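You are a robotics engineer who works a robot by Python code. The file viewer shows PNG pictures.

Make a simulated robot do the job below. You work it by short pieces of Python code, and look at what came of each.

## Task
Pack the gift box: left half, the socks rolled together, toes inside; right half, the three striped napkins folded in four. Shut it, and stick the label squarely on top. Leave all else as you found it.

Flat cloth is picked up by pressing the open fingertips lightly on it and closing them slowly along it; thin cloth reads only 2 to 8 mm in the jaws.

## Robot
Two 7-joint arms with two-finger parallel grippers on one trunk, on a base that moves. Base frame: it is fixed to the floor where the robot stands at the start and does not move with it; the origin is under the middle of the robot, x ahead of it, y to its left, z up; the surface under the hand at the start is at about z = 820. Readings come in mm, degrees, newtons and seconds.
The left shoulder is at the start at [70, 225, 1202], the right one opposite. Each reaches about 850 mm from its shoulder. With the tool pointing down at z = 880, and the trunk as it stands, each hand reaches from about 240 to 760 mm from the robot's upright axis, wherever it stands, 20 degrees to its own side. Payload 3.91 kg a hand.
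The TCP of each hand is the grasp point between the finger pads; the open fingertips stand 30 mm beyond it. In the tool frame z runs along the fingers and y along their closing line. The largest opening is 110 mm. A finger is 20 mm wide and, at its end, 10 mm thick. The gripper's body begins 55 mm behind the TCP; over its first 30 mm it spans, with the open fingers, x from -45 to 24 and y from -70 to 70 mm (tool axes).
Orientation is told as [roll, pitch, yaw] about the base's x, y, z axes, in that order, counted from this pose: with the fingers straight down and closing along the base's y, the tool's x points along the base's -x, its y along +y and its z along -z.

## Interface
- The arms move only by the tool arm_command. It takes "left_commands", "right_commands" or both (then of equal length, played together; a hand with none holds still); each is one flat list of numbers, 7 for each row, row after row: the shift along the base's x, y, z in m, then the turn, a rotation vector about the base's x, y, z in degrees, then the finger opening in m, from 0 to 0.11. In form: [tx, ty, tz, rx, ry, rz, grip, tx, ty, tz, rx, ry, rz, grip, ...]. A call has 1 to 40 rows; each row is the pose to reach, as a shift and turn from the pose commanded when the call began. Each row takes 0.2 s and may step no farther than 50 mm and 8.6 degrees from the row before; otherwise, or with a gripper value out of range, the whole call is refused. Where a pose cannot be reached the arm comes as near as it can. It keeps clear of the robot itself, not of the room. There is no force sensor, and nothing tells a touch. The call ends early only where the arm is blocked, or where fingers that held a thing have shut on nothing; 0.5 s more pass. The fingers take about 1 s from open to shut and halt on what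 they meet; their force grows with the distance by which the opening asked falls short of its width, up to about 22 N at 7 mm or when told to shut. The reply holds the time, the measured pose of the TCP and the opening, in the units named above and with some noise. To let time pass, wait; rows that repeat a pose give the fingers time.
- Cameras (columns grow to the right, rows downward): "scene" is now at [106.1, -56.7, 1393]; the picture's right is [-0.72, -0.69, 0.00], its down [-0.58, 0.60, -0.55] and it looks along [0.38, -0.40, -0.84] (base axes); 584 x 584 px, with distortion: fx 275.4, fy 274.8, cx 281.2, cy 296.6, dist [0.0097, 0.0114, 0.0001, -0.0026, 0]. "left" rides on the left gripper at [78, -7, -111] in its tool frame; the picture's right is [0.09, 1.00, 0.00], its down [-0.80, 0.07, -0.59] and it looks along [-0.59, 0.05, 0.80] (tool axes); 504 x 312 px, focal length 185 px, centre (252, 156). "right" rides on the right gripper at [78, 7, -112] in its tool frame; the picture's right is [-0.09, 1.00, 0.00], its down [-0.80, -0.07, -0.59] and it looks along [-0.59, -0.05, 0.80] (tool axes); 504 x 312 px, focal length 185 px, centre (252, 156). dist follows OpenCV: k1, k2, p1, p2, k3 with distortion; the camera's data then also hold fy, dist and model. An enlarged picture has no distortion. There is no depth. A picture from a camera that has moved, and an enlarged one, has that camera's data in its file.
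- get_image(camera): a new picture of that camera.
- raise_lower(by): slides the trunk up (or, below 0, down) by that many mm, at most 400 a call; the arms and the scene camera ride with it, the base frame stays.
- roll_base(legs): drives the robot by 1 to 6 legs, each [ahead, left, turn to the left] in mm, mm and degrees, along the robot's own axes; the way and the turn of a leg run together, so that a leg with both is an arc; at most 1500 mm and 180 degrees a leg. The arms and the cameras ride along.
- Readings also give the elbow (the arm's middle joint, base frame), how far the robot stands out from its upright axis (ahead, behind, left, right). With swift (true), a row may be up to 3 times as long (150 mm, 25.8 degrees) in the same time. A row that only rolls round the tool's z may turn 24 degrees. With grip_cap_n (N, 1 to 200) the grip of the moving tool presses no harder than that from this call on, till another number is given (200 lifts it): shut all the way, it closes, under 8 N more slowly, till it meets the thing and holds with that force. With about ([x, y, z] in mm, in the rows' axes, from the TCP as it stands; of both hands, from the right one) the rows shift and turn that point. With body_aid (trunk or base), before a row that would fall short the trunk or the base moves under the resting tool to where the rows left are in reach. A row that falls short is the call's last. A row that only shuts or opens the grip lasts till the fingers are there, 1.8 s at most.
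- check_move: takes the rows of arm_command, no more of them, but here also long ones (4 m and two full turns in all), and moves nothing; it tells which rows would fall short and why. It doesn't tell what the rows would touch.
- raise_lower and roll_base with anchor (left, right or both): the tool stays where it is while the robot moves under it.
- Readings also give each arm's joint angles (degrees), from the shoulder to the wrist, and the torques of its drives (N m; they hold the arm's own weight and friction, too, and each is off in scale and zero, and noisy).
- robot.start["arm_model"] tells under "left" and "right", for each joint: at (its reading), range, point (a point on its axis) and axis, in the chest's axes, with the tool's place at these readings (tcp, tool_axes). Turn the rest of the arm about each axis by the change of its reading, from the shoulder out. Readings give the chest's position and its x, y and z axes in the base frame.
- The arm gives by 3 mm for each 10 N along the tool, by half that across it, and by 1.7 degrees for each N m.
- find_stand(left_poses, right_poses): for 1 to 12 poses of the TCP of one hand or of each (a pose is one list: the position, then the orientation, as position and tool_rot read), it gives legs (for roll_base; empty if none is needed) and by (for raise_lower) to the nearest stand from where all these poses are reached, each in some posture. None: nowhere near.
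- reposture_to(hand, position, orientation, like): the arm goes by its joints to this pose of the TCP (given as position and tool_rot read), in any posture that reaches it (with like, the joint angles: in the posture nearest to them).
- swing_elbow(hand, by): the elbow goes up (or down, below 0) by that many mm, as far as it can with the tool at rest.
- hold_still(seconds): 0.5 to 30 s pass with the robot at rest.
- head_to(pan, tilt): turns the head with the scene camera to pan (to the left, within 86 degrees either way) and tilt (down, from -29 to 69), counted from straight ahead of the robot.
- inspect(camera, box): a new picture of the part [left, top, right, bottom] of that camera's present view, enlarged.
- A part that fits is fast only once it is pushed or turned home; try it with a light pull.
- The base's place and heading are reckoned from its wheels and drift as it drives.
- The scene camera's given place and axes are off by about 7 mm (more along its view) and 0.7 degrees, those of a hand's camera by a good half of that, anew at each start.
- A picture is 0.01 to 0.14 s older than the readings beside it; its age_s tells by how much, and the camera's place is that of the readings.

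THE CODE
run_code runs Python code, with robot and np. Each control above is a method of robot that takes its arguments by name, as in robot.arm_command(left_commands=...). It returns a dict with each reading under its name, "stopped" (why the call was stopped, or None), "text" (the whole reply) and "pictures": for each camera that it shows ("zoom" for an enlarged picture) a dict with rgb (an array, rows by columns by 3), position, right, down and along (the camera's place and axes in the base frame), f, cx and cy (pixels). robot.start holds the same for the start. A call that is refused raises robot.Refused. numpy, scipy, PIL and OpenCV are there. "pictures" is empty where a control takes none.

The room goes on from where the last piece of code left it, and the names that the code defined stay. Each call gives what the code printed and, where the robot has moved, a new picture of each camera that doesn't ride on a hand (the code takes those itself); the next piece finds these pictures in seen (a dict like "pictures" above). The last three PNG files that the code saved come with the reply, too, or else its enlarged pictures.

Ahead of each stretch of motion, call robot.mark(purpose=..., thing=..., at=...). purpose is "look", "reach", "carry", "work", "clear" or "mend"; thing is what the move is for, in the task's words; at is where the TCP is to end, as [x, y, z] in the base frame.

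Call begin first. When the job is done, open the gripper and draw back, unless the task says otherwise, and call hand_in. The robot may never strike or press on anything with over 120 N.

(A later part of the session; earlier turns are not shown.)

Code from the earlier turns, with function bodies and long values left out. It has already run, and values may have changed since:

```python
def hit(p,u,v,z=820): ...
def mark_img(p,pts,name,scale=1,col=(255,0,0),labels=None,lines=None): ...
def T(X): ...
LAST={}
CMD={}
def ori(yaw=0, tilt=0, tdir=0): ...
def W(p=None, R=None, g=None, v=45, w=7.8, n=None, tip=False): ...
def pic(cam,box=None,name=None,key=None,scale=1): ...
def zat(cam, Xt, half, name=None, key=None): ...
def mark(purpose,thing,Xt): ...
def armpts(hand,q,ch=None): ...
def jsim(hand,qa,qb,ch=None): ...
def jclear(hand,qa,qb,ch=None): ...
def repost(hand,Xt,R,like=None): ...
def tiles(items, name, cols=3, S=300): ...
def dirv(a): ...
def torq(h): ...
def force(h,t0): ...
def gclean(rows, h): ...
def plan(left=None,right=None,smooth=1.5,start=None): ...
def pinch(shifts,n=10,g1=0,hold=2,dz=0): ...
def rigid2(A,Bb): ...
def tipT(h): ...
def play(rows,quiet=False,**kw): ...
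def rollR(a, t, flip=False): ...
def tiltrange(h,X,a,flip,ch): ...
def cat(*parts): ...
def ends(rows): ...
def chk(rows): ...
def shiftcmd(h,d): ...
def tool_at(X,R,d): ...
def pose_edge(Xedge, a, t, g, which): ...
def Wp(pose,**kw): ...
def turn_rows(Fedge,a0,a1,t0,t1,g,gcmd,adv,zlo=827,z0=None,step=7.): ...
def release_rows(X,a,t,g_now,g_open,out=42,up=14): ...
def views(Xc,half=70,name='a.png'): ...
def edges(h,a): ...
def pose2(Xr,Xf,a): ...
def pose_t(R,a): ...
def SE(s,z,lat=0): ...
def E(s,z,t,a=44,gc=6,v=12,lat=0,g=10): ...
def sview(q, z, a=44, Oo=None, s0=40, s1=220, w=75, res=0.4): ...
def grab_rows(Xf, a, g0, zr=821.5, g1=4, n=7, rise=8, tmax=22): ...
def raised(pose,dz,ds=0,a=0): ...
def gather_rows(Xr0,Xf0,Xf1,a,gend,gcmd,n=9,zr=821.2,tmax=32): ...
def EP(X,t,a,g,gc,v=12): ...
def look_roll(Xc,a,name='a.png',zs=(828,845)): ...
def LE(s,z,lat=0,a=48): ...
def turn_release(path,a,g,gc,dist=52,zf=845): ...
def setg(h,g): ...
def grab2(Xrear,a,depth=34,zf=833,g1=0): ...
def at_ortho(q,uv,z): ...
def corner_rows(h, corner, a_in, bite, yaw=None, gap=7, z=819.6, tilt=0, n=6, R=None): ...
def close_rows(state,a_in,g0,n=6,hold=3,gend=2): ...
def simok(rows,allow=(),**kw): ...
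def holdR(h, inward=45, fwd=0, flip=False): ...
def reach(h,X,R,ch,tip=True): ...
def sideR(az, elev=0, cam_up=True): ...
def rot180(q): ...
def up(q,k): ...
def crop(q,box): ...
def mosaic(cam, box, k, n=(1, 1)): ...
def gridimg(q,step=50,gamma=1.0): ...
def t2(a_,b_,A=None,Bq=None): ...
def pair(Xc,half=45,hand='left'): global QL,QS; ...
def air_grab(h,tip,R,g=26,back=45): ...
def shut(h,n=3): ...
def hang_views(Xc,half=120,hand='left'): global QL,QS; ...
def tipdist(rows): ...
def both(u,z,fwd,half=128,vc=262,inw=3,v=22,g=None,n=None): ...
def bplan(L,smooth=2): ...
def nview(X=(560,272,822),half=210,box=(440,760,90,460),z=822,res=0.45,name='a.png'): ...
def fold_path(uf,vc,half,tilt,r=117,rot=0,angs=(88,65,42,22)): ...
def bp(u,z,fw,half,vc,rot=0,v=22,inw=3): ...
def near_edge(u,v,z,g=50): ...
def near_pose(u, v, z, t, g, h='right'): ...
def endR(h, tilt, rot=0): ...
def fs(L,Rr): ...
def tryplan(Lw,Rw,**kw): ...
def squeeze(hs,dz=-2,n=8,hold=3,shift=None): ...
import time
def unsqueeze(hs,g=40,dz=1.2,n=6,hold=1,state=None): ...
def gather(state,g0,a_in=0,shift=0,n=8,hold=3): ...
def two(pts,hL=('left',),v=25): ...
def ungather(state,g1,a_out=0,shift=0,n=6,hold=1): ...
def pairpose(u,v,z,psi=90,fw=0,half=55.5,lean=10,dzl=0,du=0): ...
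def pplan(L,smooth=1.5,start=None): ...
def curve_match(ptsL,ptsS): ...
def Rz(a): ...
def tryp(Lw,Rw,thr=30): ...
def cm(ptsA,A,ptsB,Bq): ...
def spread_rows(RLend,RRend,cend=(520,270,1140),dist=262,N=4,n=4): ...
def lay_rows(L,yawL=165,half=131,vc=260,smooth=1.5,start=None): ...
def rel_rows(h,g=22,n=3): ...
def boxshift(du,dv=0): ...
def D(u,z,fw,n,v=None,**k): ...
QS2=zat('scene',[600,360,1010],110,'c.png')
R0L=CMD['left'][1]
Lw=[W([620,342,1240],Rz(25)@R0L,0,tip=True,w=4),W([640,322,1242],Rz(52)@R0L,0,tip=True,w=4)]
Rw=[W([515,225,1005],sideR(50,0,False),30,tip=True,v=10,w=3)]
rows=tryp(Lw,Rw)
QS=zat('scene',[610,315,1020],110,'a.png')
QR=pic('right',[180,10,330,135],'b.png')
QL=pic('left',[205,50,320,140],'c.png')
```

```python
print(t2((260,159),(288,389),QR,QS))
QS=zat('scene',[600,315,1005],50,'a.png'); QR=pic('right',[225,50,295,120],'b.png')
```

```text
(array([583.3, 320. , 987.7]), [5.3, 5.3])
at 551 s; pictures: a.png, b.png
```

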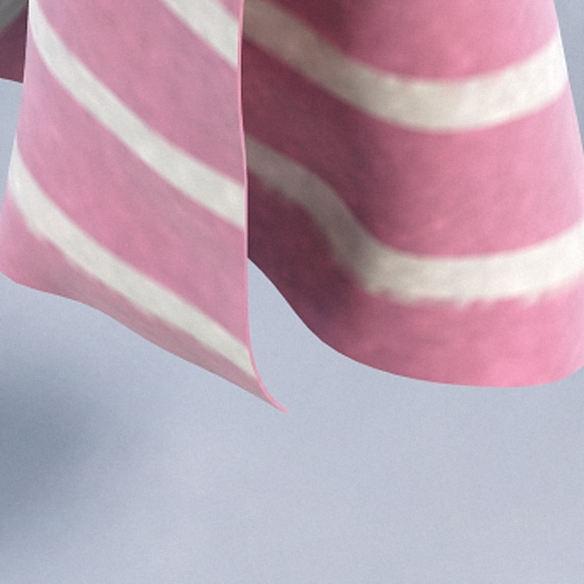

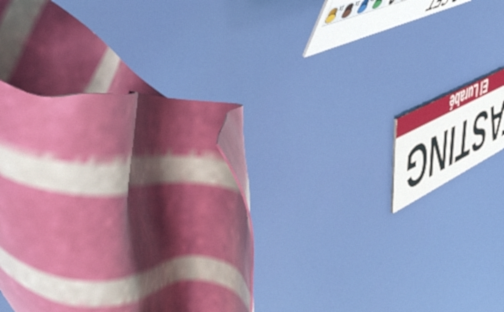

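```python
print('corner',t2((136,92),(288,412),QR,QS))
print('edge'); cm([(133,125),(131,155),(129,190),(129,240),(133,285)],QR,[(288,412),(262,385),(251,345),(248,270),(247,180),(241,100),(242,10)],QS)
print('hem'); cm([(165,97),(200,100),(240,104)],QR,[(288,412),(220,378),(150,342),(95,310),(40,292),(2,270)],QS)
print('tube hem'); cm([(90,93),(45,96),(5,85)],QR,[(250,260),(300,315),(340,352),(420,378),(520,386),(583,367)],QS);
```

```text
corner (array([602.1, 310.9, 976.5]), [7.4, 7.4])
edge
(133, 125) (array([627.8, 322.7, 994.8]), [0.0, 0.0])
(131, 155) (array([ 630.9,  322.7, 1004.9]), [0.1, 0.1])
(129, 190) (array([ 635. ,  323.1, 1017.6]), [0.1, 0.1])
(129, 240) (array([ 637.8,  322.2, 1036.1]), [0.3, 0.3])
(133, 285) (array([ 630. ,  318.7, 1048.4]), [4.3, 4.3])
hem
(165, 97) (array([597. , 313.3, 979.7]), [4.1, 4.1])
(200, 100) (array([591.5, 317. , 983.2]), [0.0, 0.0])
(240, 104) (array([608.4, 355.9, 994.2]), [0.0, 0.0])
tube hem
(90, 93) (array([602.6, 284.4, 975. ]), [0.0, 0.0])
(45, 96) (array([604.5, 270.3, 972.8]), [0.0, 0.0])
(5, 85) (array([610.1, 262.6, 968.7]), [0.2, 0.2])
at 551 s; pictures: none, as the robot has not moved
```

```python
QS=zat('scene',[600,315,1005],50,'a.png'); QR=pic('right',[225,50,295,120])
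pts=[hit(QS,288,412,z) for z in range(960,1021,10)]; print([np.round(T(p)) for p in pts])
mark_img(QR,pts,'b.png',scale=2)
pts=[hit(QS,247,210,z) for z in range(1000,1081,10)]; print([np.round(T(p)) for p in pts])
mark_img(QR,pts,'c.png',scale=2)
```

```text
[array([607., 316., 960.]), array([600., 316., 970.]), array([593., 316., 980.]), array([586., 316., 990.]), array([ 579.,  316., 1000.]), array([ 572.,  316., 1010.]), array([ 565.,  316., 1020.])]
[array([ 623.,  323., 1000.]), array([ 615.,  322., 1010.]), array([ 607.,  322., 1020.]), array([ 599.,  322., 1030.]), array([ 590.,  321., 1040.]), array([ 582.,  321., 1050.]), array([ 574.,  321., 1060.]), array([ 566.,  321., 1070.]), array([ 558.,  320., 1080.])]
at 551 s; pictures: a.png, b.png, c.png
```

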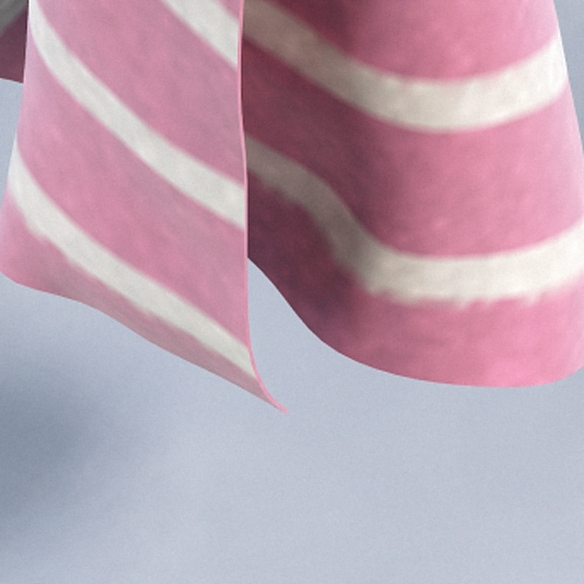

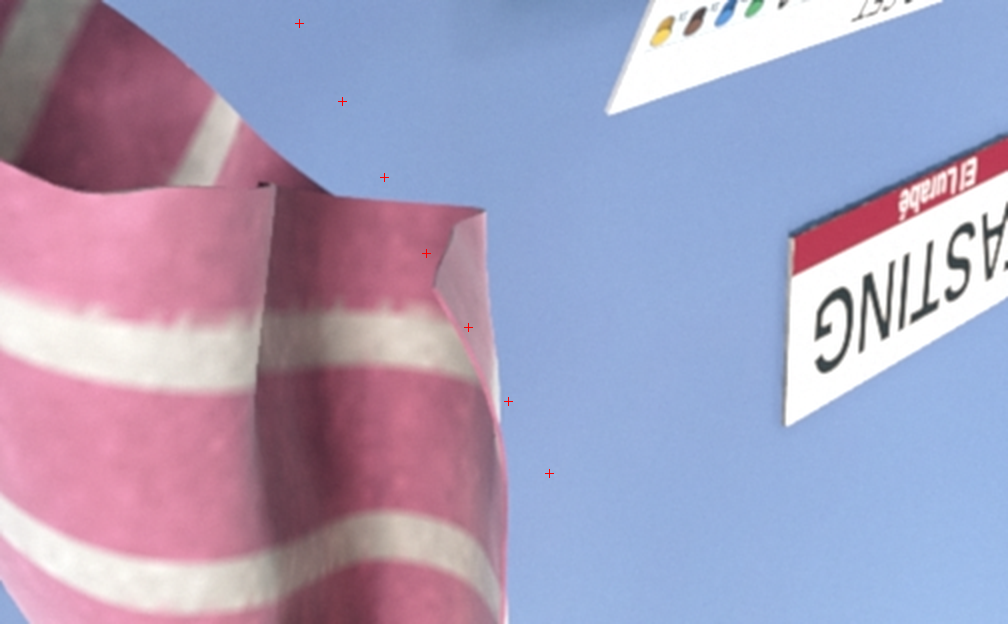

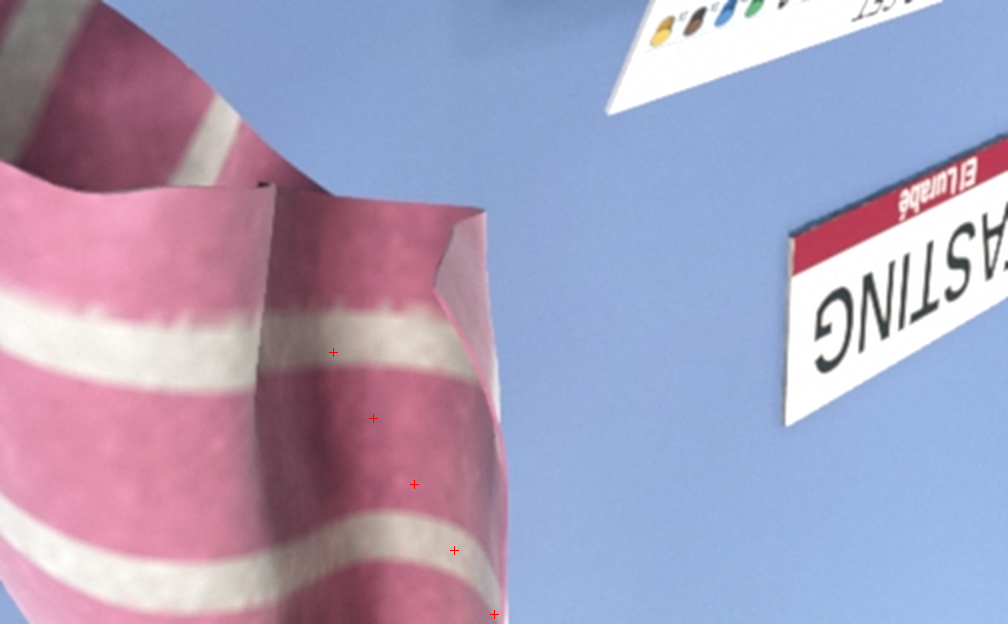

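```python
print(t2((217.5,145),(288,412),QR,QS)); cm([(232,172),(243,200),(250,235)],QR,[(288,412),(262,385),(251,345),(248,270),(247,180),(241,100),(242,10)],QS)
az=55; Rg=sideR(az,0,False); d=np.array(dirv(az)); tipg=np.array([593.5,335.5,1006.])
Rw=[W(tipg-48*d,Rg,25,tip=True,v=28),W(tipg,tip=True,v=13)]
rows=tryp(None,Rw)
mark('reach','pink striped napkin',tipg-30*d)
play(rows)
QS=zat('scene',[590,325,1005],60,'a.png'); QR=pic('right',[170,60,340,190],'b.png')
```

```text
(array([583.6, 315.3, 994.5]), [0.8, 0.8])
(232, 172) (array([ 584.2,  320.7, 1004.4]), [0.0, 0.0])
(243, 200) (array([ 580.8,  321. , 1012.8]), [0.0, 0.0])
(250, 235) (array([ 579.2,  321.4, 1023.9]), [0.1, 0.1])
right rows 9 ikerr 0.0 qmin [  47   51 -118  111   29    3   48] qmax [ 53  70 -96 124  44  11  52] 
   near {}
OK 9
t 553.3 rows 9
right T [ 576.6  310.5 1005.8] tip [ 593.8  335.1 1005.8] err [ 0.3 -0.4 -0.2] aerr 0.1 open 25.1 q [  61   48 -114  111   39    0   56] elb [ 360 -134 1167]
at 553 s; pictures: scene, a.png, b.png
```

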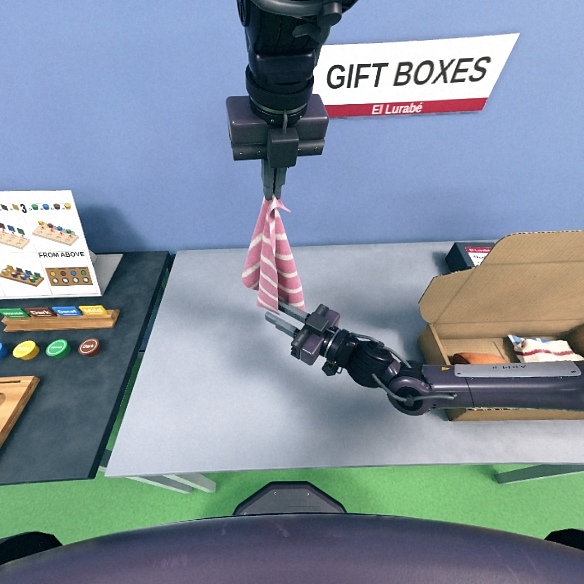

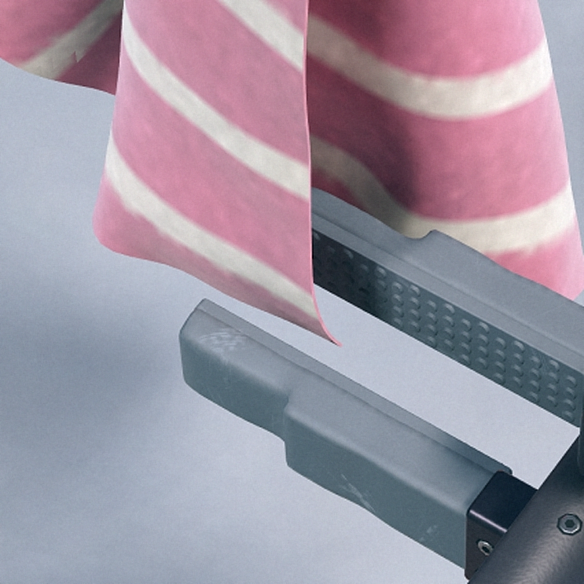

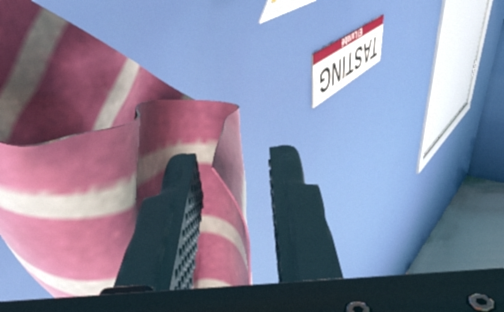

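```python
Rw=[W(tipg+2*d,None,16,tip=True,n=1),W(None,None,0,n=3),W(None,None,0,n=1)]
mark('reach','pink striped napkin',tipg-28*d)
play(plan(None,Rw,smooth=0.3),grip_cap_n=22); setg('right',0)
pic('right',[190,70,320,170],'b.png')
op=LAST['right_opening'] if 'right_opening' in LAST else None
print([k for k in LAST.keys()][:40])
Lw,Rw=spread_rows(ori(180,15,0),holdR('right',3,15),cend=(520,300,1135),dist=246,n=5)
rows=tryp(Lw,Rw); print(tipdist(rows))
```

```text
t 555.6 rows 6
right T [ 577.4  313.2 1006.3] tip [ 594.6  337.7 1006.3] err [-0.1  0.6  0.3] aerr 0.3 open 1.9 q [  61   48 -114  111   39    0   57] elb [ 361 -133 1166]
['stopped', 'time_s', 'left_position', 'left_tool_rot', 'left_opening', 'left_joint angles', 'left_joint torques', 'left_elbow', 'right_position', 'right_tool_rot', 'right_opening', 'right_joint angles', 'right_joint torques', 'right_elbow', 'trunk travel left (down, up)', 'robot x, y, heading', 'stands out', 'chest position', 'chest axes', 'head pan, tilt', 'arm_model', "left joints allow a turn about the tool's z of", "right joints allow a turn about the tool's z of", 'right hand out of reach, approached as far as the arm can', 'stopped in row 10 (left hand)', 'left hand out of reach, approached as far as the arm can']
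left rows 22 ikerr 0.0 qmin [ 141    0 -124   82  -73   22   -7] qmax [ 150   37 -114  129  -71   45    0] 
   near {}
right rows 22 ikerr 0.0 qmin [  60   42 -111  112  -77   -9   55] qmax [136  73 -83 135  35  19  86] 
   near {}
OK 22
[239, 236, 235, 234, 235, 236, 234, 233, 233, 234, 236, 235, 234, 234, 236, 239, 239, 238, 239, 241, 244, 246]
at 556 s; pictures: scene, b.png
```

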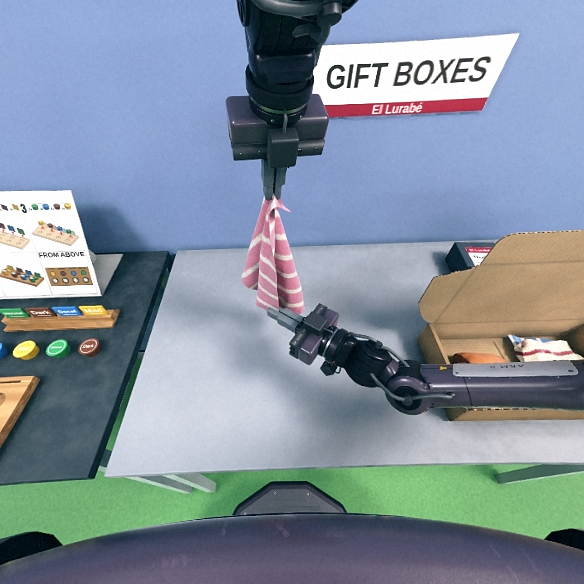

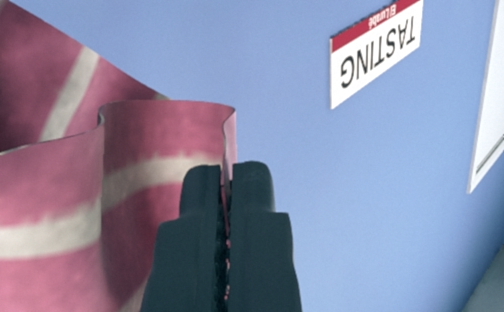

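```python
mark('work','pink striped napkin',[512,300,1164])
play(rows); time.sleep(1.0)
QS=zat('scene',[520,300,1020],200,'a.png'); QR=pic('right',None,'b.png',scale=2); QL=pic('left',None,'c.png',scale=2)
```

```text
t 560.7 rows 22
left T [ 511.7  424.7 1163.4] tip [ 519.5  424.3 1134.5] err [-0.6  1.7 -0.6] aerr 0.8 open 3.1 q [ 147   36 -120  130  -65   23    1] elb [ 325  689 1486]
right T [ 512.4  178.6 1164.7] tip [ 520.1  180.2 1135.7] err [0.1 3.1 0.8] aerr 0.2 open 1.9 q [ 136   42 -108  129  -75   20   87] elb [ 347 -109 1443]
at 562 s; pictures: scene, a.png, b.png, c.png
```

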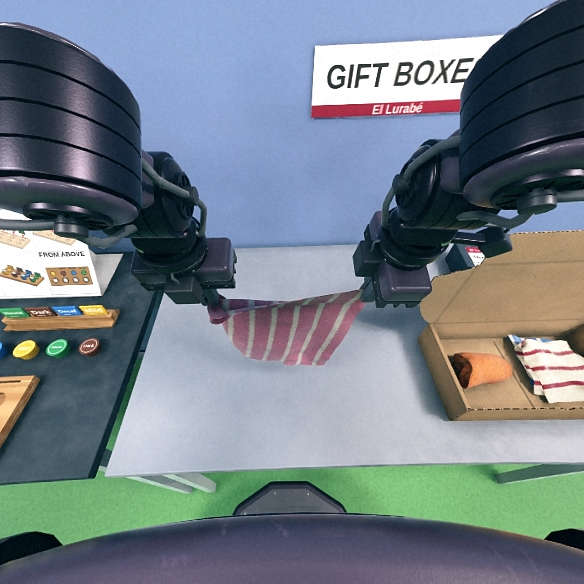

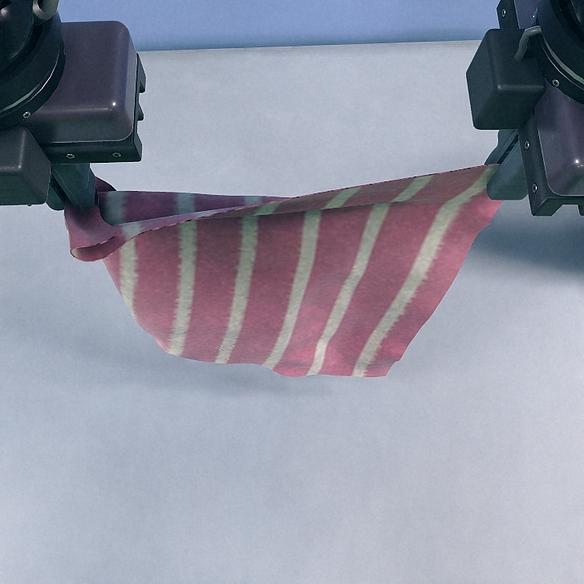

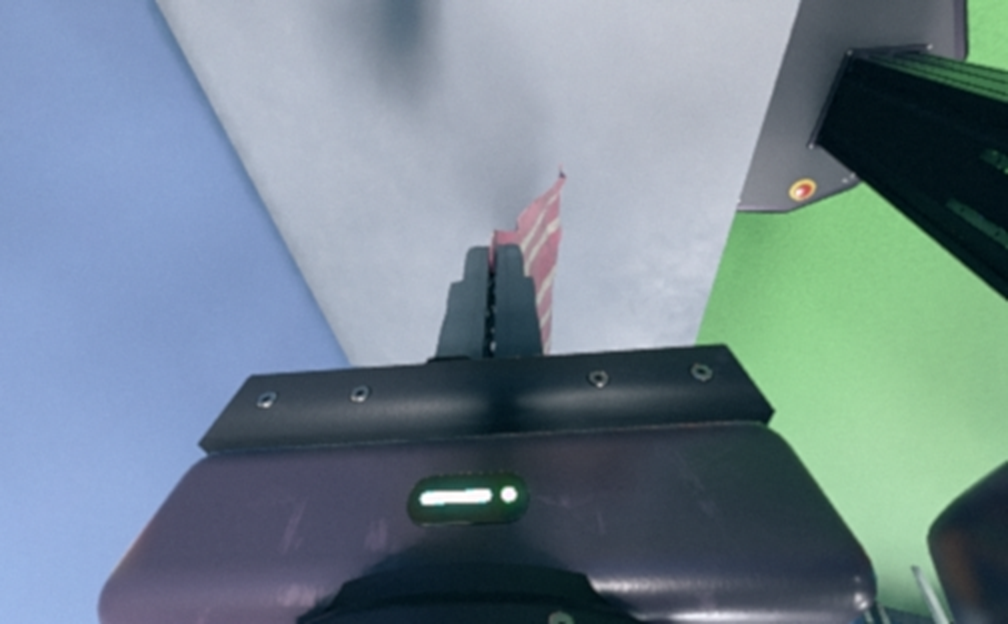

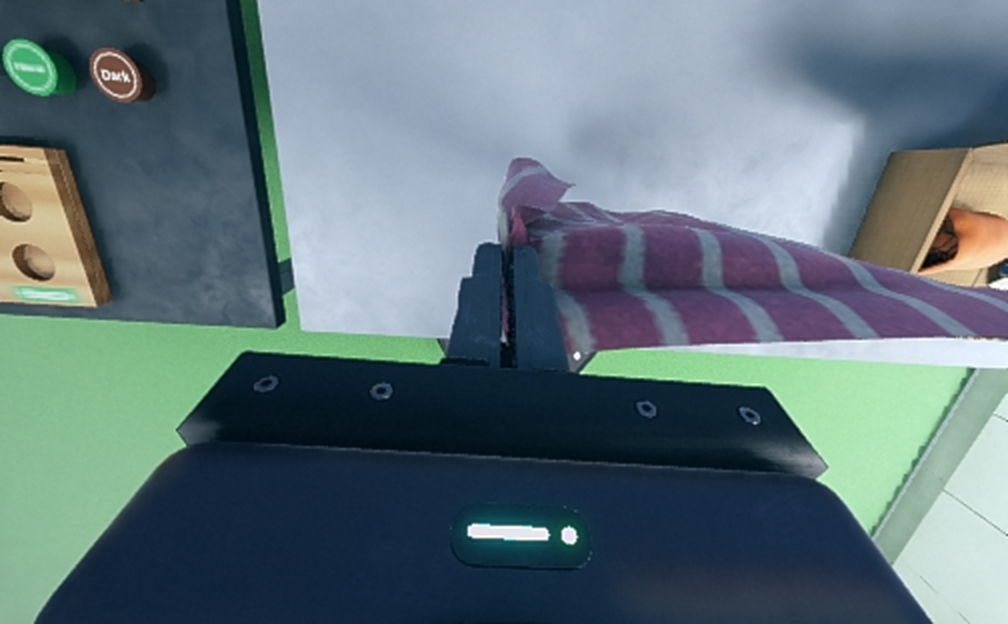

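```python
Lw=[W([518,421,1122],ori(225,20,330),0,tip=True),W([515,421,1115],holdR('left',35,12),0,tip=True)]
Rw=[W([515,179,1132],None,0,tip=True,n=12)]
rows=tryp(Lw,Rw); print(tipdist(rows))
mark('work','pink striped napkin',[510,300,1150])
play(rows); time.sleep(1.0)
QS=zat('scene',[520,300,1020],200,'a.png'); QR=pic('right',None,'b.png',scale=2); QL=pic('left',None,'c.png',scale=2)
```

```text
left rows 21 ikerr 0.0 qmin [ 114   36 -117  129  -70   14    1] qmax [ 144   73 -100  133  -58   22   65] 
   near {}
right rows 21 ikerr 0.0 qmin [ 137   42 -112  129  -73   20   86] qmax [ 139   42 -110  130  -71   20   87] 
   near {}
OK 21
[246, 246, 245, 245, 245, 244, 244, 244, 243, 243, 243, 243, 242, 242, 242, 242, 242, 242, 242, 243, 243]
t 567.1 rows 21
left T [ 510.  440. 1139.] tip [ 515.1  422.7 1115. ] err [ 0.1  1.7 -0. ] aerr 0.2 open 1.9 q [ 133   73 -121  133  -52   22   66] elb [ 265  808 1343]
right T [ 507.1  178.  1161.3] tip [ 514.8  179.5 1132.3] err [-0.1  0.6  0.4] aerr 0.2 open 1.9 q [ 139   42 -111  131  -72   20   88] elb [ 339 -108 1452]
at 567 s; pictures: scene, a.png, b.png, c.png
```

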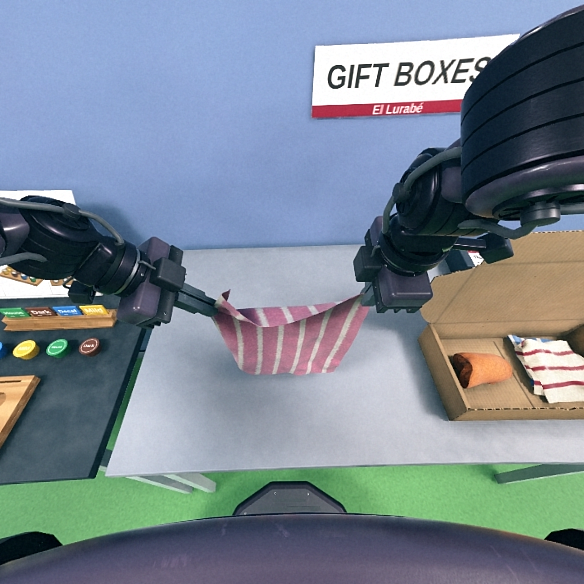

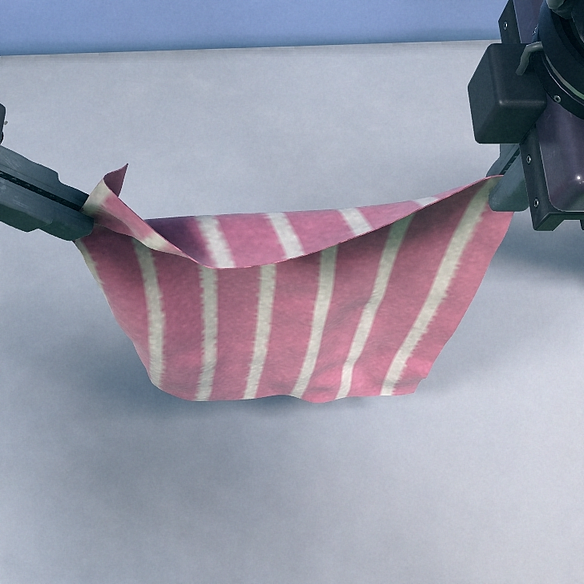

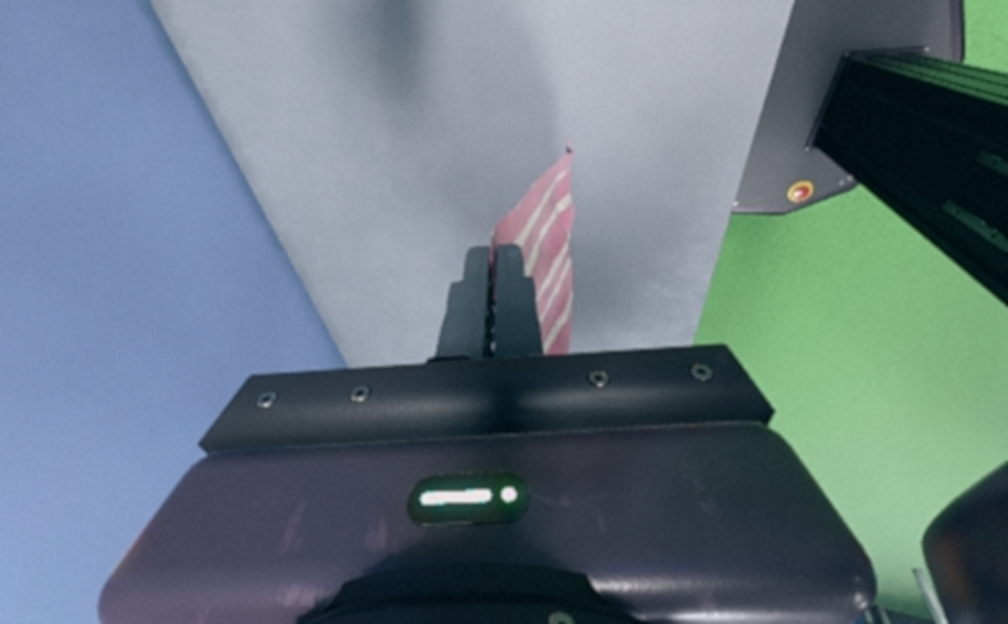

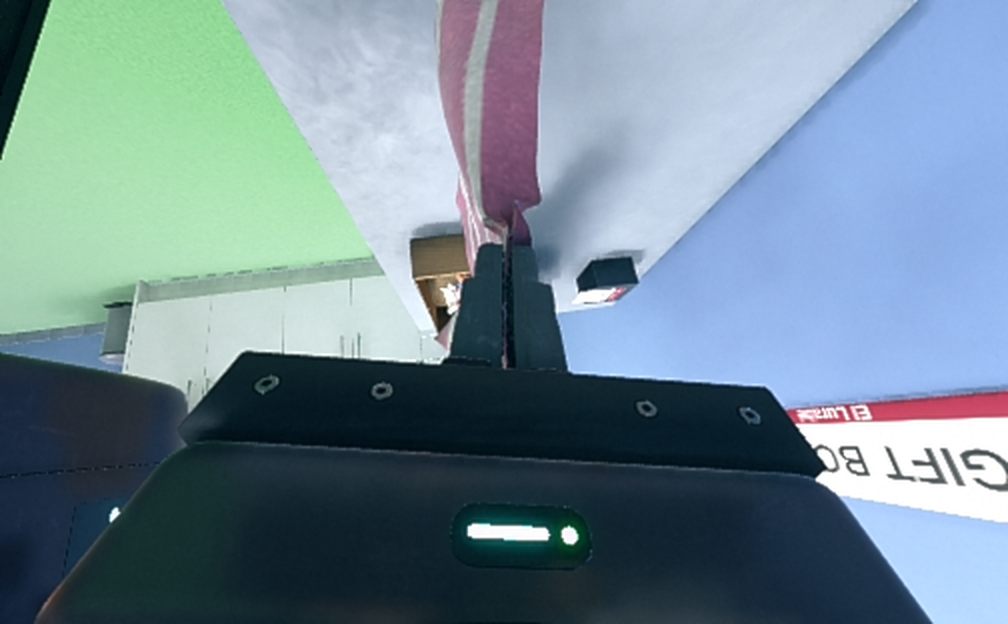

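```python
QS=zat('scene',[520,400,880],80,'a.png'); QR=pic('right',[230,60,310,180],'b.png')
print(t2((285,75),(413,393),pic('right'),zat('scene',[520,300,1020],200)))
```

```text
(array([509.4, 203.1, 884.4]), [3.8, 3.8])
at 567 s; pictures: a.png, b.png
```

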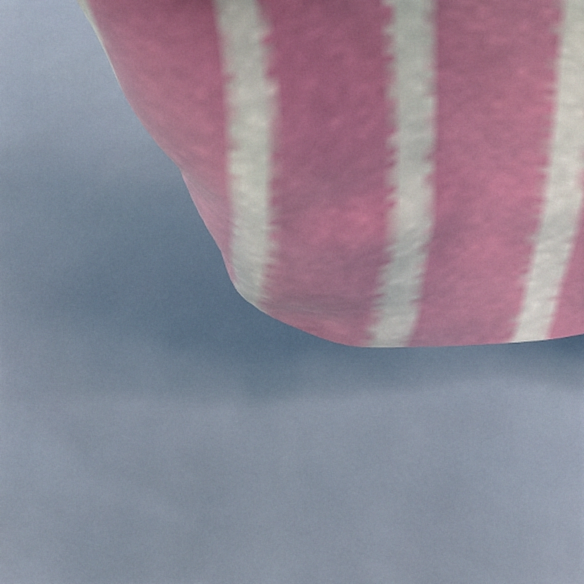

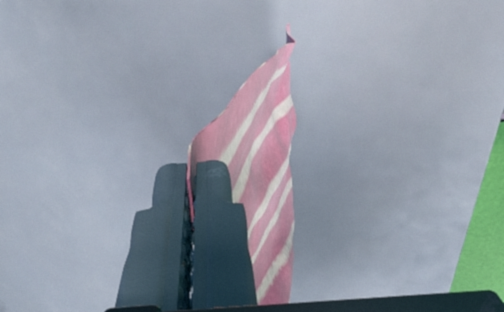

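```python
Lw=[W([517,423,1116],ori(305,28,320),0,tip=True),W([520,425,1118],ori(345,28,350),0,tip=True)]
rows=tryp(Lw,None)
mark('work','pink striped napkin',[506,427,1144])
play(rows); time.sleep(1.5)
QS=zat('scene',[520,300,1020],200,'a.png'); QR=pic('right',[200,50,330,180],'b.png'); QL=pic('left',None,'c.png',scale=2)
```

```text
left rows 12 ikerr 0.0 qmin [ 123   45 -115  133  -75    1   70] qmax [ 131   72 -101  140  -53   20  170] 
   near {}
OK 12
t 570.2 rows 12
left T [ 506.   428.6 1144. ] tip [ 519.8  426.2 1117.5] err [-0.2  1.1 -0.5] aerr 0.3 open 1.9 q [ 138   45 -112  141  -70    3  170] elb [ 336  726 1442]
at 570 s; pictures: scene, a.png, b.png, c.png
```

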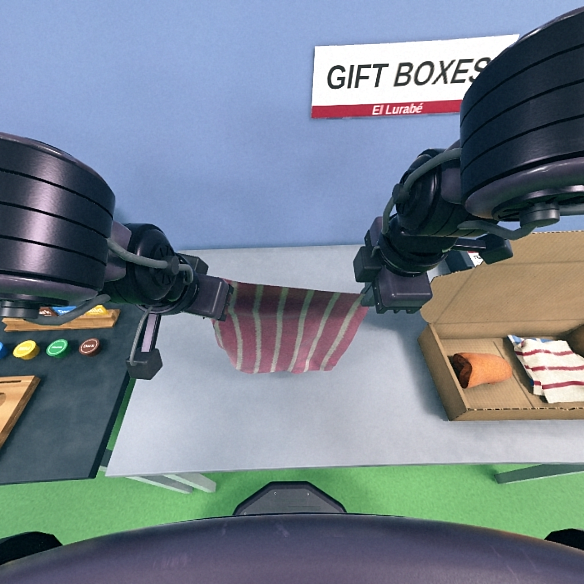

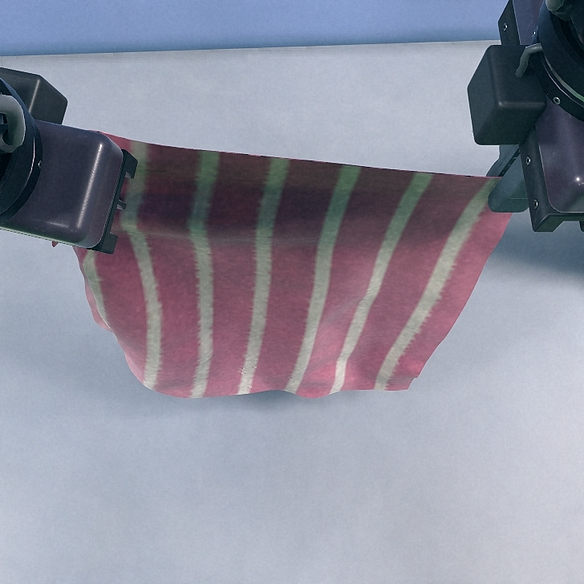

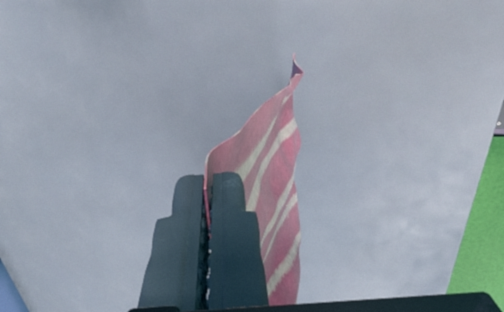

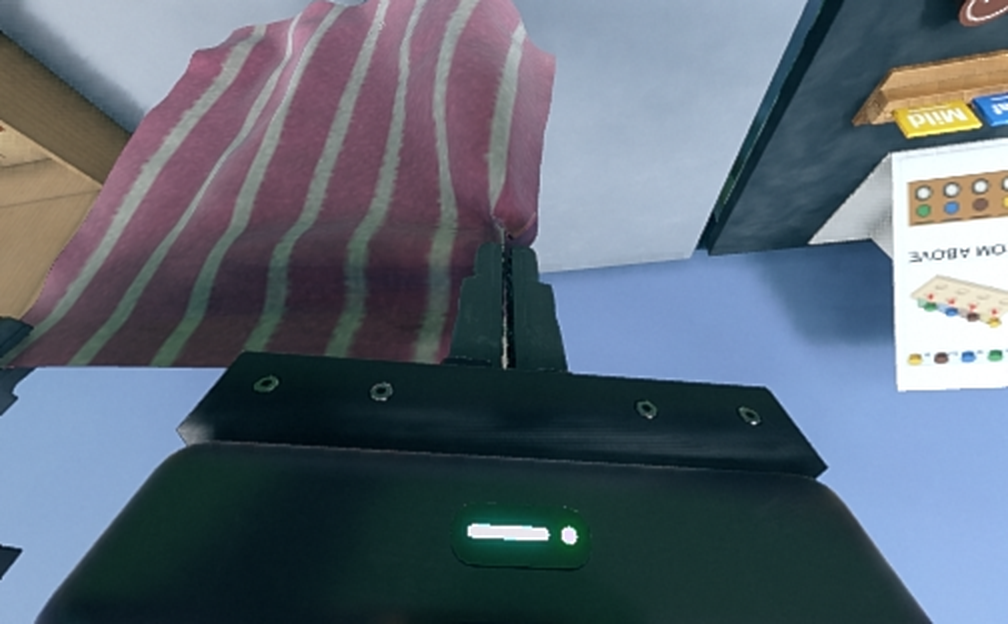

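```python
def lay2(L,half=122,smooth=1.5,start=None):
    Lw=[];Rw=[]
    for (u,z,fw,n,vc_,duL,dzL,RL) in L:
        Lw.append(W([u+duL,vc_+half,z+dzL],RL,0,tip=True,n=n)); Rw.append(W([u,vc_-half,z],holdR('right',3,fw),0,tip=True,n=n))
    return plan(Lw,Rw,smooth,start)
RLa=ori(343,26,350)
L=[(497,1110,15,3,305,3,-22,ori(340,26,345)),(508,1090,16,2,302,2,-24,ori(340,26,345)),(560,1042,20,4,295,0,-24,RLa),(630,984,22,4,291,0,-24,RLa),(690,950,22,3,290,0,-24,RLa)]
rows=lay2(L); simok(rows)
mark('work','pink striped napkin',[678,290,966])
play(rows)
nview(box=(440,760,110,490),z=821,res=0.5,name='c.png'); QL=pic('left',None,'a.png',scale=2)
```

```text
left rows 18 ikerr 1.2 qmin [  87   35 -110   95  -82  -24  129] qmax [135  49 -93 142 -59   2 170] 
   near {}
right rows 18 ikerr 0.0 qmin [  97   35 -117   95  -71  -13   58] qmax [ 138   42 -110  135  -59   19   91] 
   near {}
t 574.9 rows 18
left T [676.6 415.5 952.1] tip [689.6 413.2 925.1] err [-0.4  1.2 -0.9] aerr 0.1 open 1.9 q [ 104   30 -124   99  -47  -15  140] elb [ 444  660 1331]
right T [679.2 166.5 977.8] tip [690.3 168.1 950. ] err [0.4 0.  0. ] aerr 0.3 open 1.9 q [ 108   31 -124   98  -51   -7   65] elb [ 434  -63 1349]
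at 575 s; pictures: scene, c.png, a.png
```

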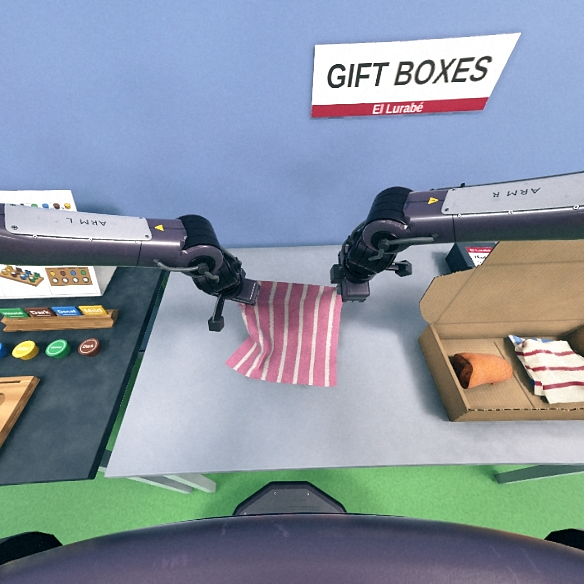

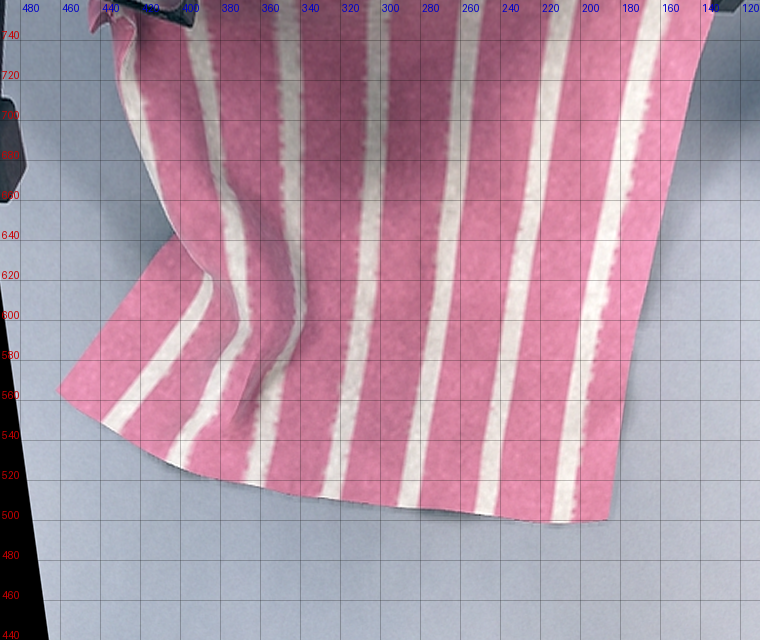

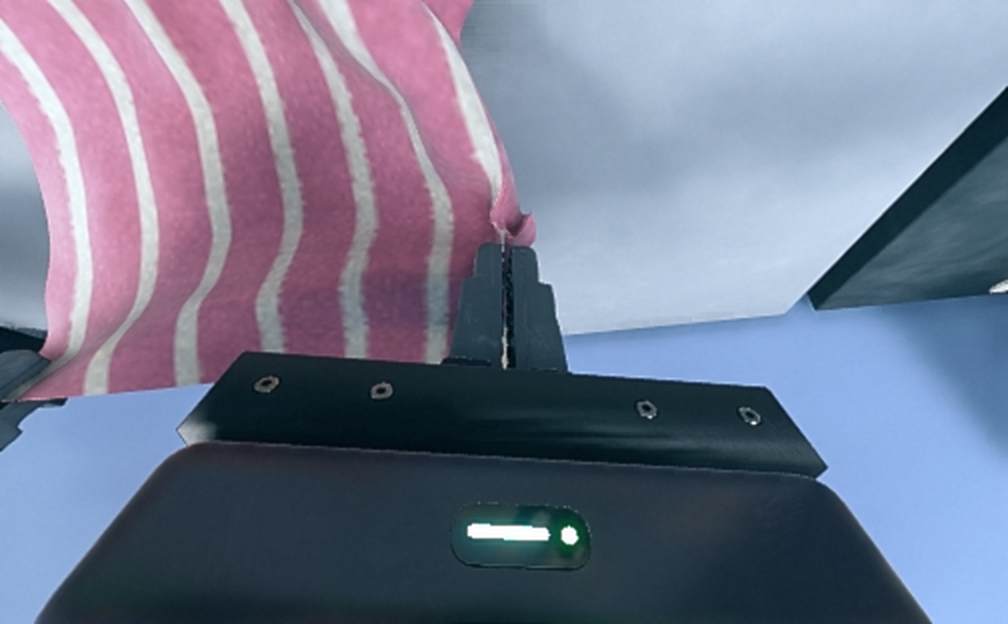

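```python
L=[(702,985,24,3,293,0,-20,ori(343,28,350)),(718,1005,27,2,298,0,-17,ori(343,30,350)),(745,985,32,2,302,0,-17,ori(343,33,350)),(758,950,34,2,303,0,-19,ori(343,35,350))]
rows=lay2(L,smooth=1.0); simok(rows)
mark('mend','pink striped napkin',[741,303,966])
play(rows)
nview(box=(490,810,110,490),z=821,res=0.5,name='c.png'); QL=pic('left',None,'a.png',scale=2)
```

```text
left rows 10 ikerr 0.0 qmin [  83   31 -118   88  -60  -27  117] qmax [100  37 -99  98 -48 -16 137] 
   near {}
right rows 10 ikerr 0.0 qmin [  91   32 -120   88  -61  -24   50] qmax [ 105   34 -106   97  -51   -9   63] 
   near {}
t 577.4 rows 10
left T [740.4 429.9 954.4] tip [757.4 426.9 929.9] err [-0.6  1.9 -1.2] aerr 0.2 open 1.9 q [ 100   31 -124   91  -38  -19  131] elb [ 444  665 1316]
right T [742.  180.6 974.1] tip [758.8 182.1 949.3] err [ 0.8  1.2 -0.7] aerr 0.1 open 1.9 q [ 104   26 -125   90  -43  -17   61] elb [ 448  -43 1334]
at 578 s; pictures: scene, c.png, a.png
```

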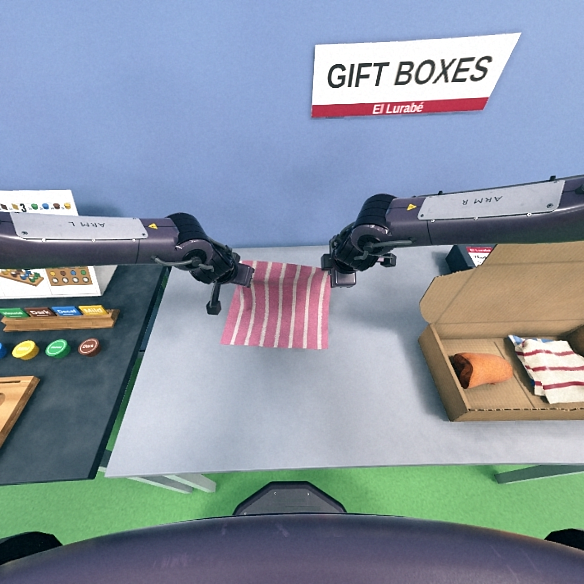

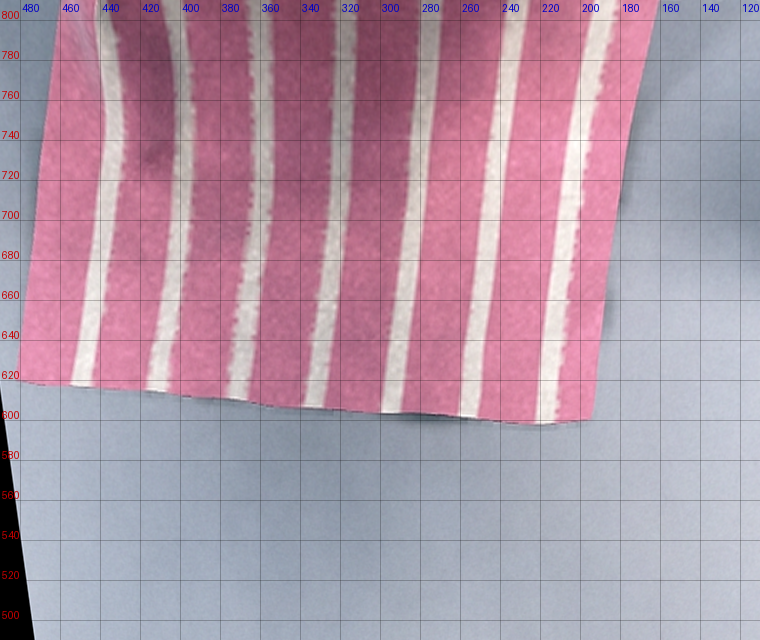

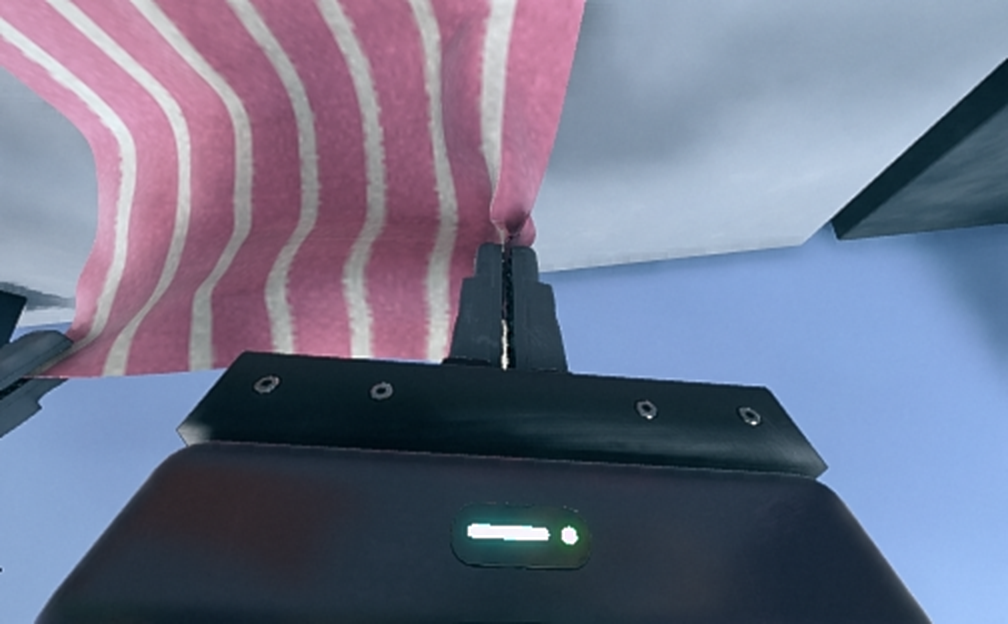

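```python
e1=np.array(dirv(-4.5)); e2=np.array(dirv(85.5)); cR=np.array([599,194,0.]); cL=np.array([619,481,0.])
def fold_rows(L,smooth=1.2):
    Lw=[];Rw=[]
    for (sR,zR,fw,sL,zL,RL,n) in L:
        Rw.append(W(cR+12*e2+sR*e1+[0,0,zR],holdR('right',3,fw),0,tip=True,n=n)); Lw.append(W(cL-32*e2+sL*e1+[0,0,zL],RL,0,tip=True,n=n))
    return plan(Lw,Rw,smooth)
L=[(176,929,32,170,909,ori(325,30,340),3),(150,932,32,152,911,ori(290,28,320),4),(93,885,35,108,873,ori(240,26,295),6),(55,851,38,76,847,ori(205,25,278),4),(36,838,40,60,836,ori(188,25,270),3)]
rows=fold_rows(L); print(tipdist(rows)); simok(rows)
```

```text
[245, 245, 245, 245, 244, 244, 244, 244, 244, 244, 244, 244, 244, 244, 244, 244, 244, 244, 244, 244, 244, 245, 245]
left rows 23 ikerr 0.0 qmin [  80   31 -119   68  -51  -18  -44] qmax [  96   36 -107   88  -40   20  125] 
   near {('finger', 'table'): (13, 22)}
right rows 23 ikerr 0.0 qmin [  64   27 -120   81  -53  -55   33] qmax [ 100   41 -100  105  -27  -18   57] 
   near {('finger', 'table'): (13, 22)}
at 578 s; pictures: scene
```

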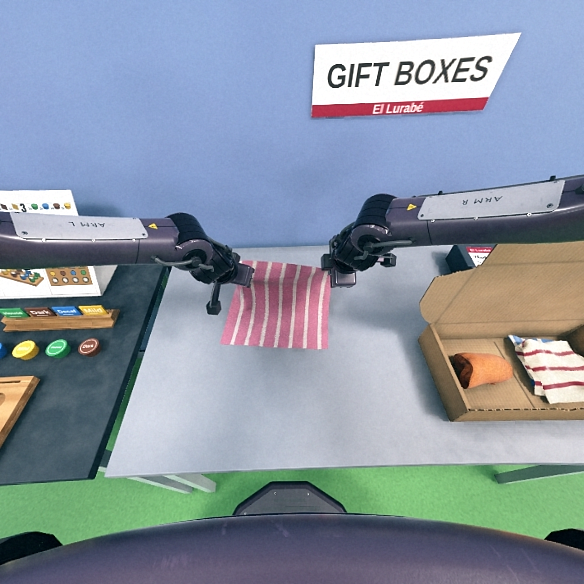

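```python
cL=cL-2*e2
rows=fold_rows(L)
mark('work','pink striped napkin',[650,325,862])
play(rows)
nview(box=(560,820,140,500),z=823,res=0.45,name='c.png'); QL=pic('left',None,'a.png',scale=2); QR=pic('right',None,'b.png',scale=2)
```

```text
t 583.2 rows 23
left T [676.1 456.8 862.9] tip [676.  444.1 835.7] err [-0.1  1.7 -0.3] aerr 0.3 open 1.9 q [  89   32 -126   72  -36   27  -32] elb [ 443  672 1264]
right T [617.  202.7 861.1] tip [636.3 204.2 838.1] err [0.4 1.1 0.2] aerr 0.1 open 1.9 q [  85   31 -126  105  -31  -49   58] elb [ 442  -63 1245]
at 583 s; pictures: scene, c.png, a.png, b.png
```

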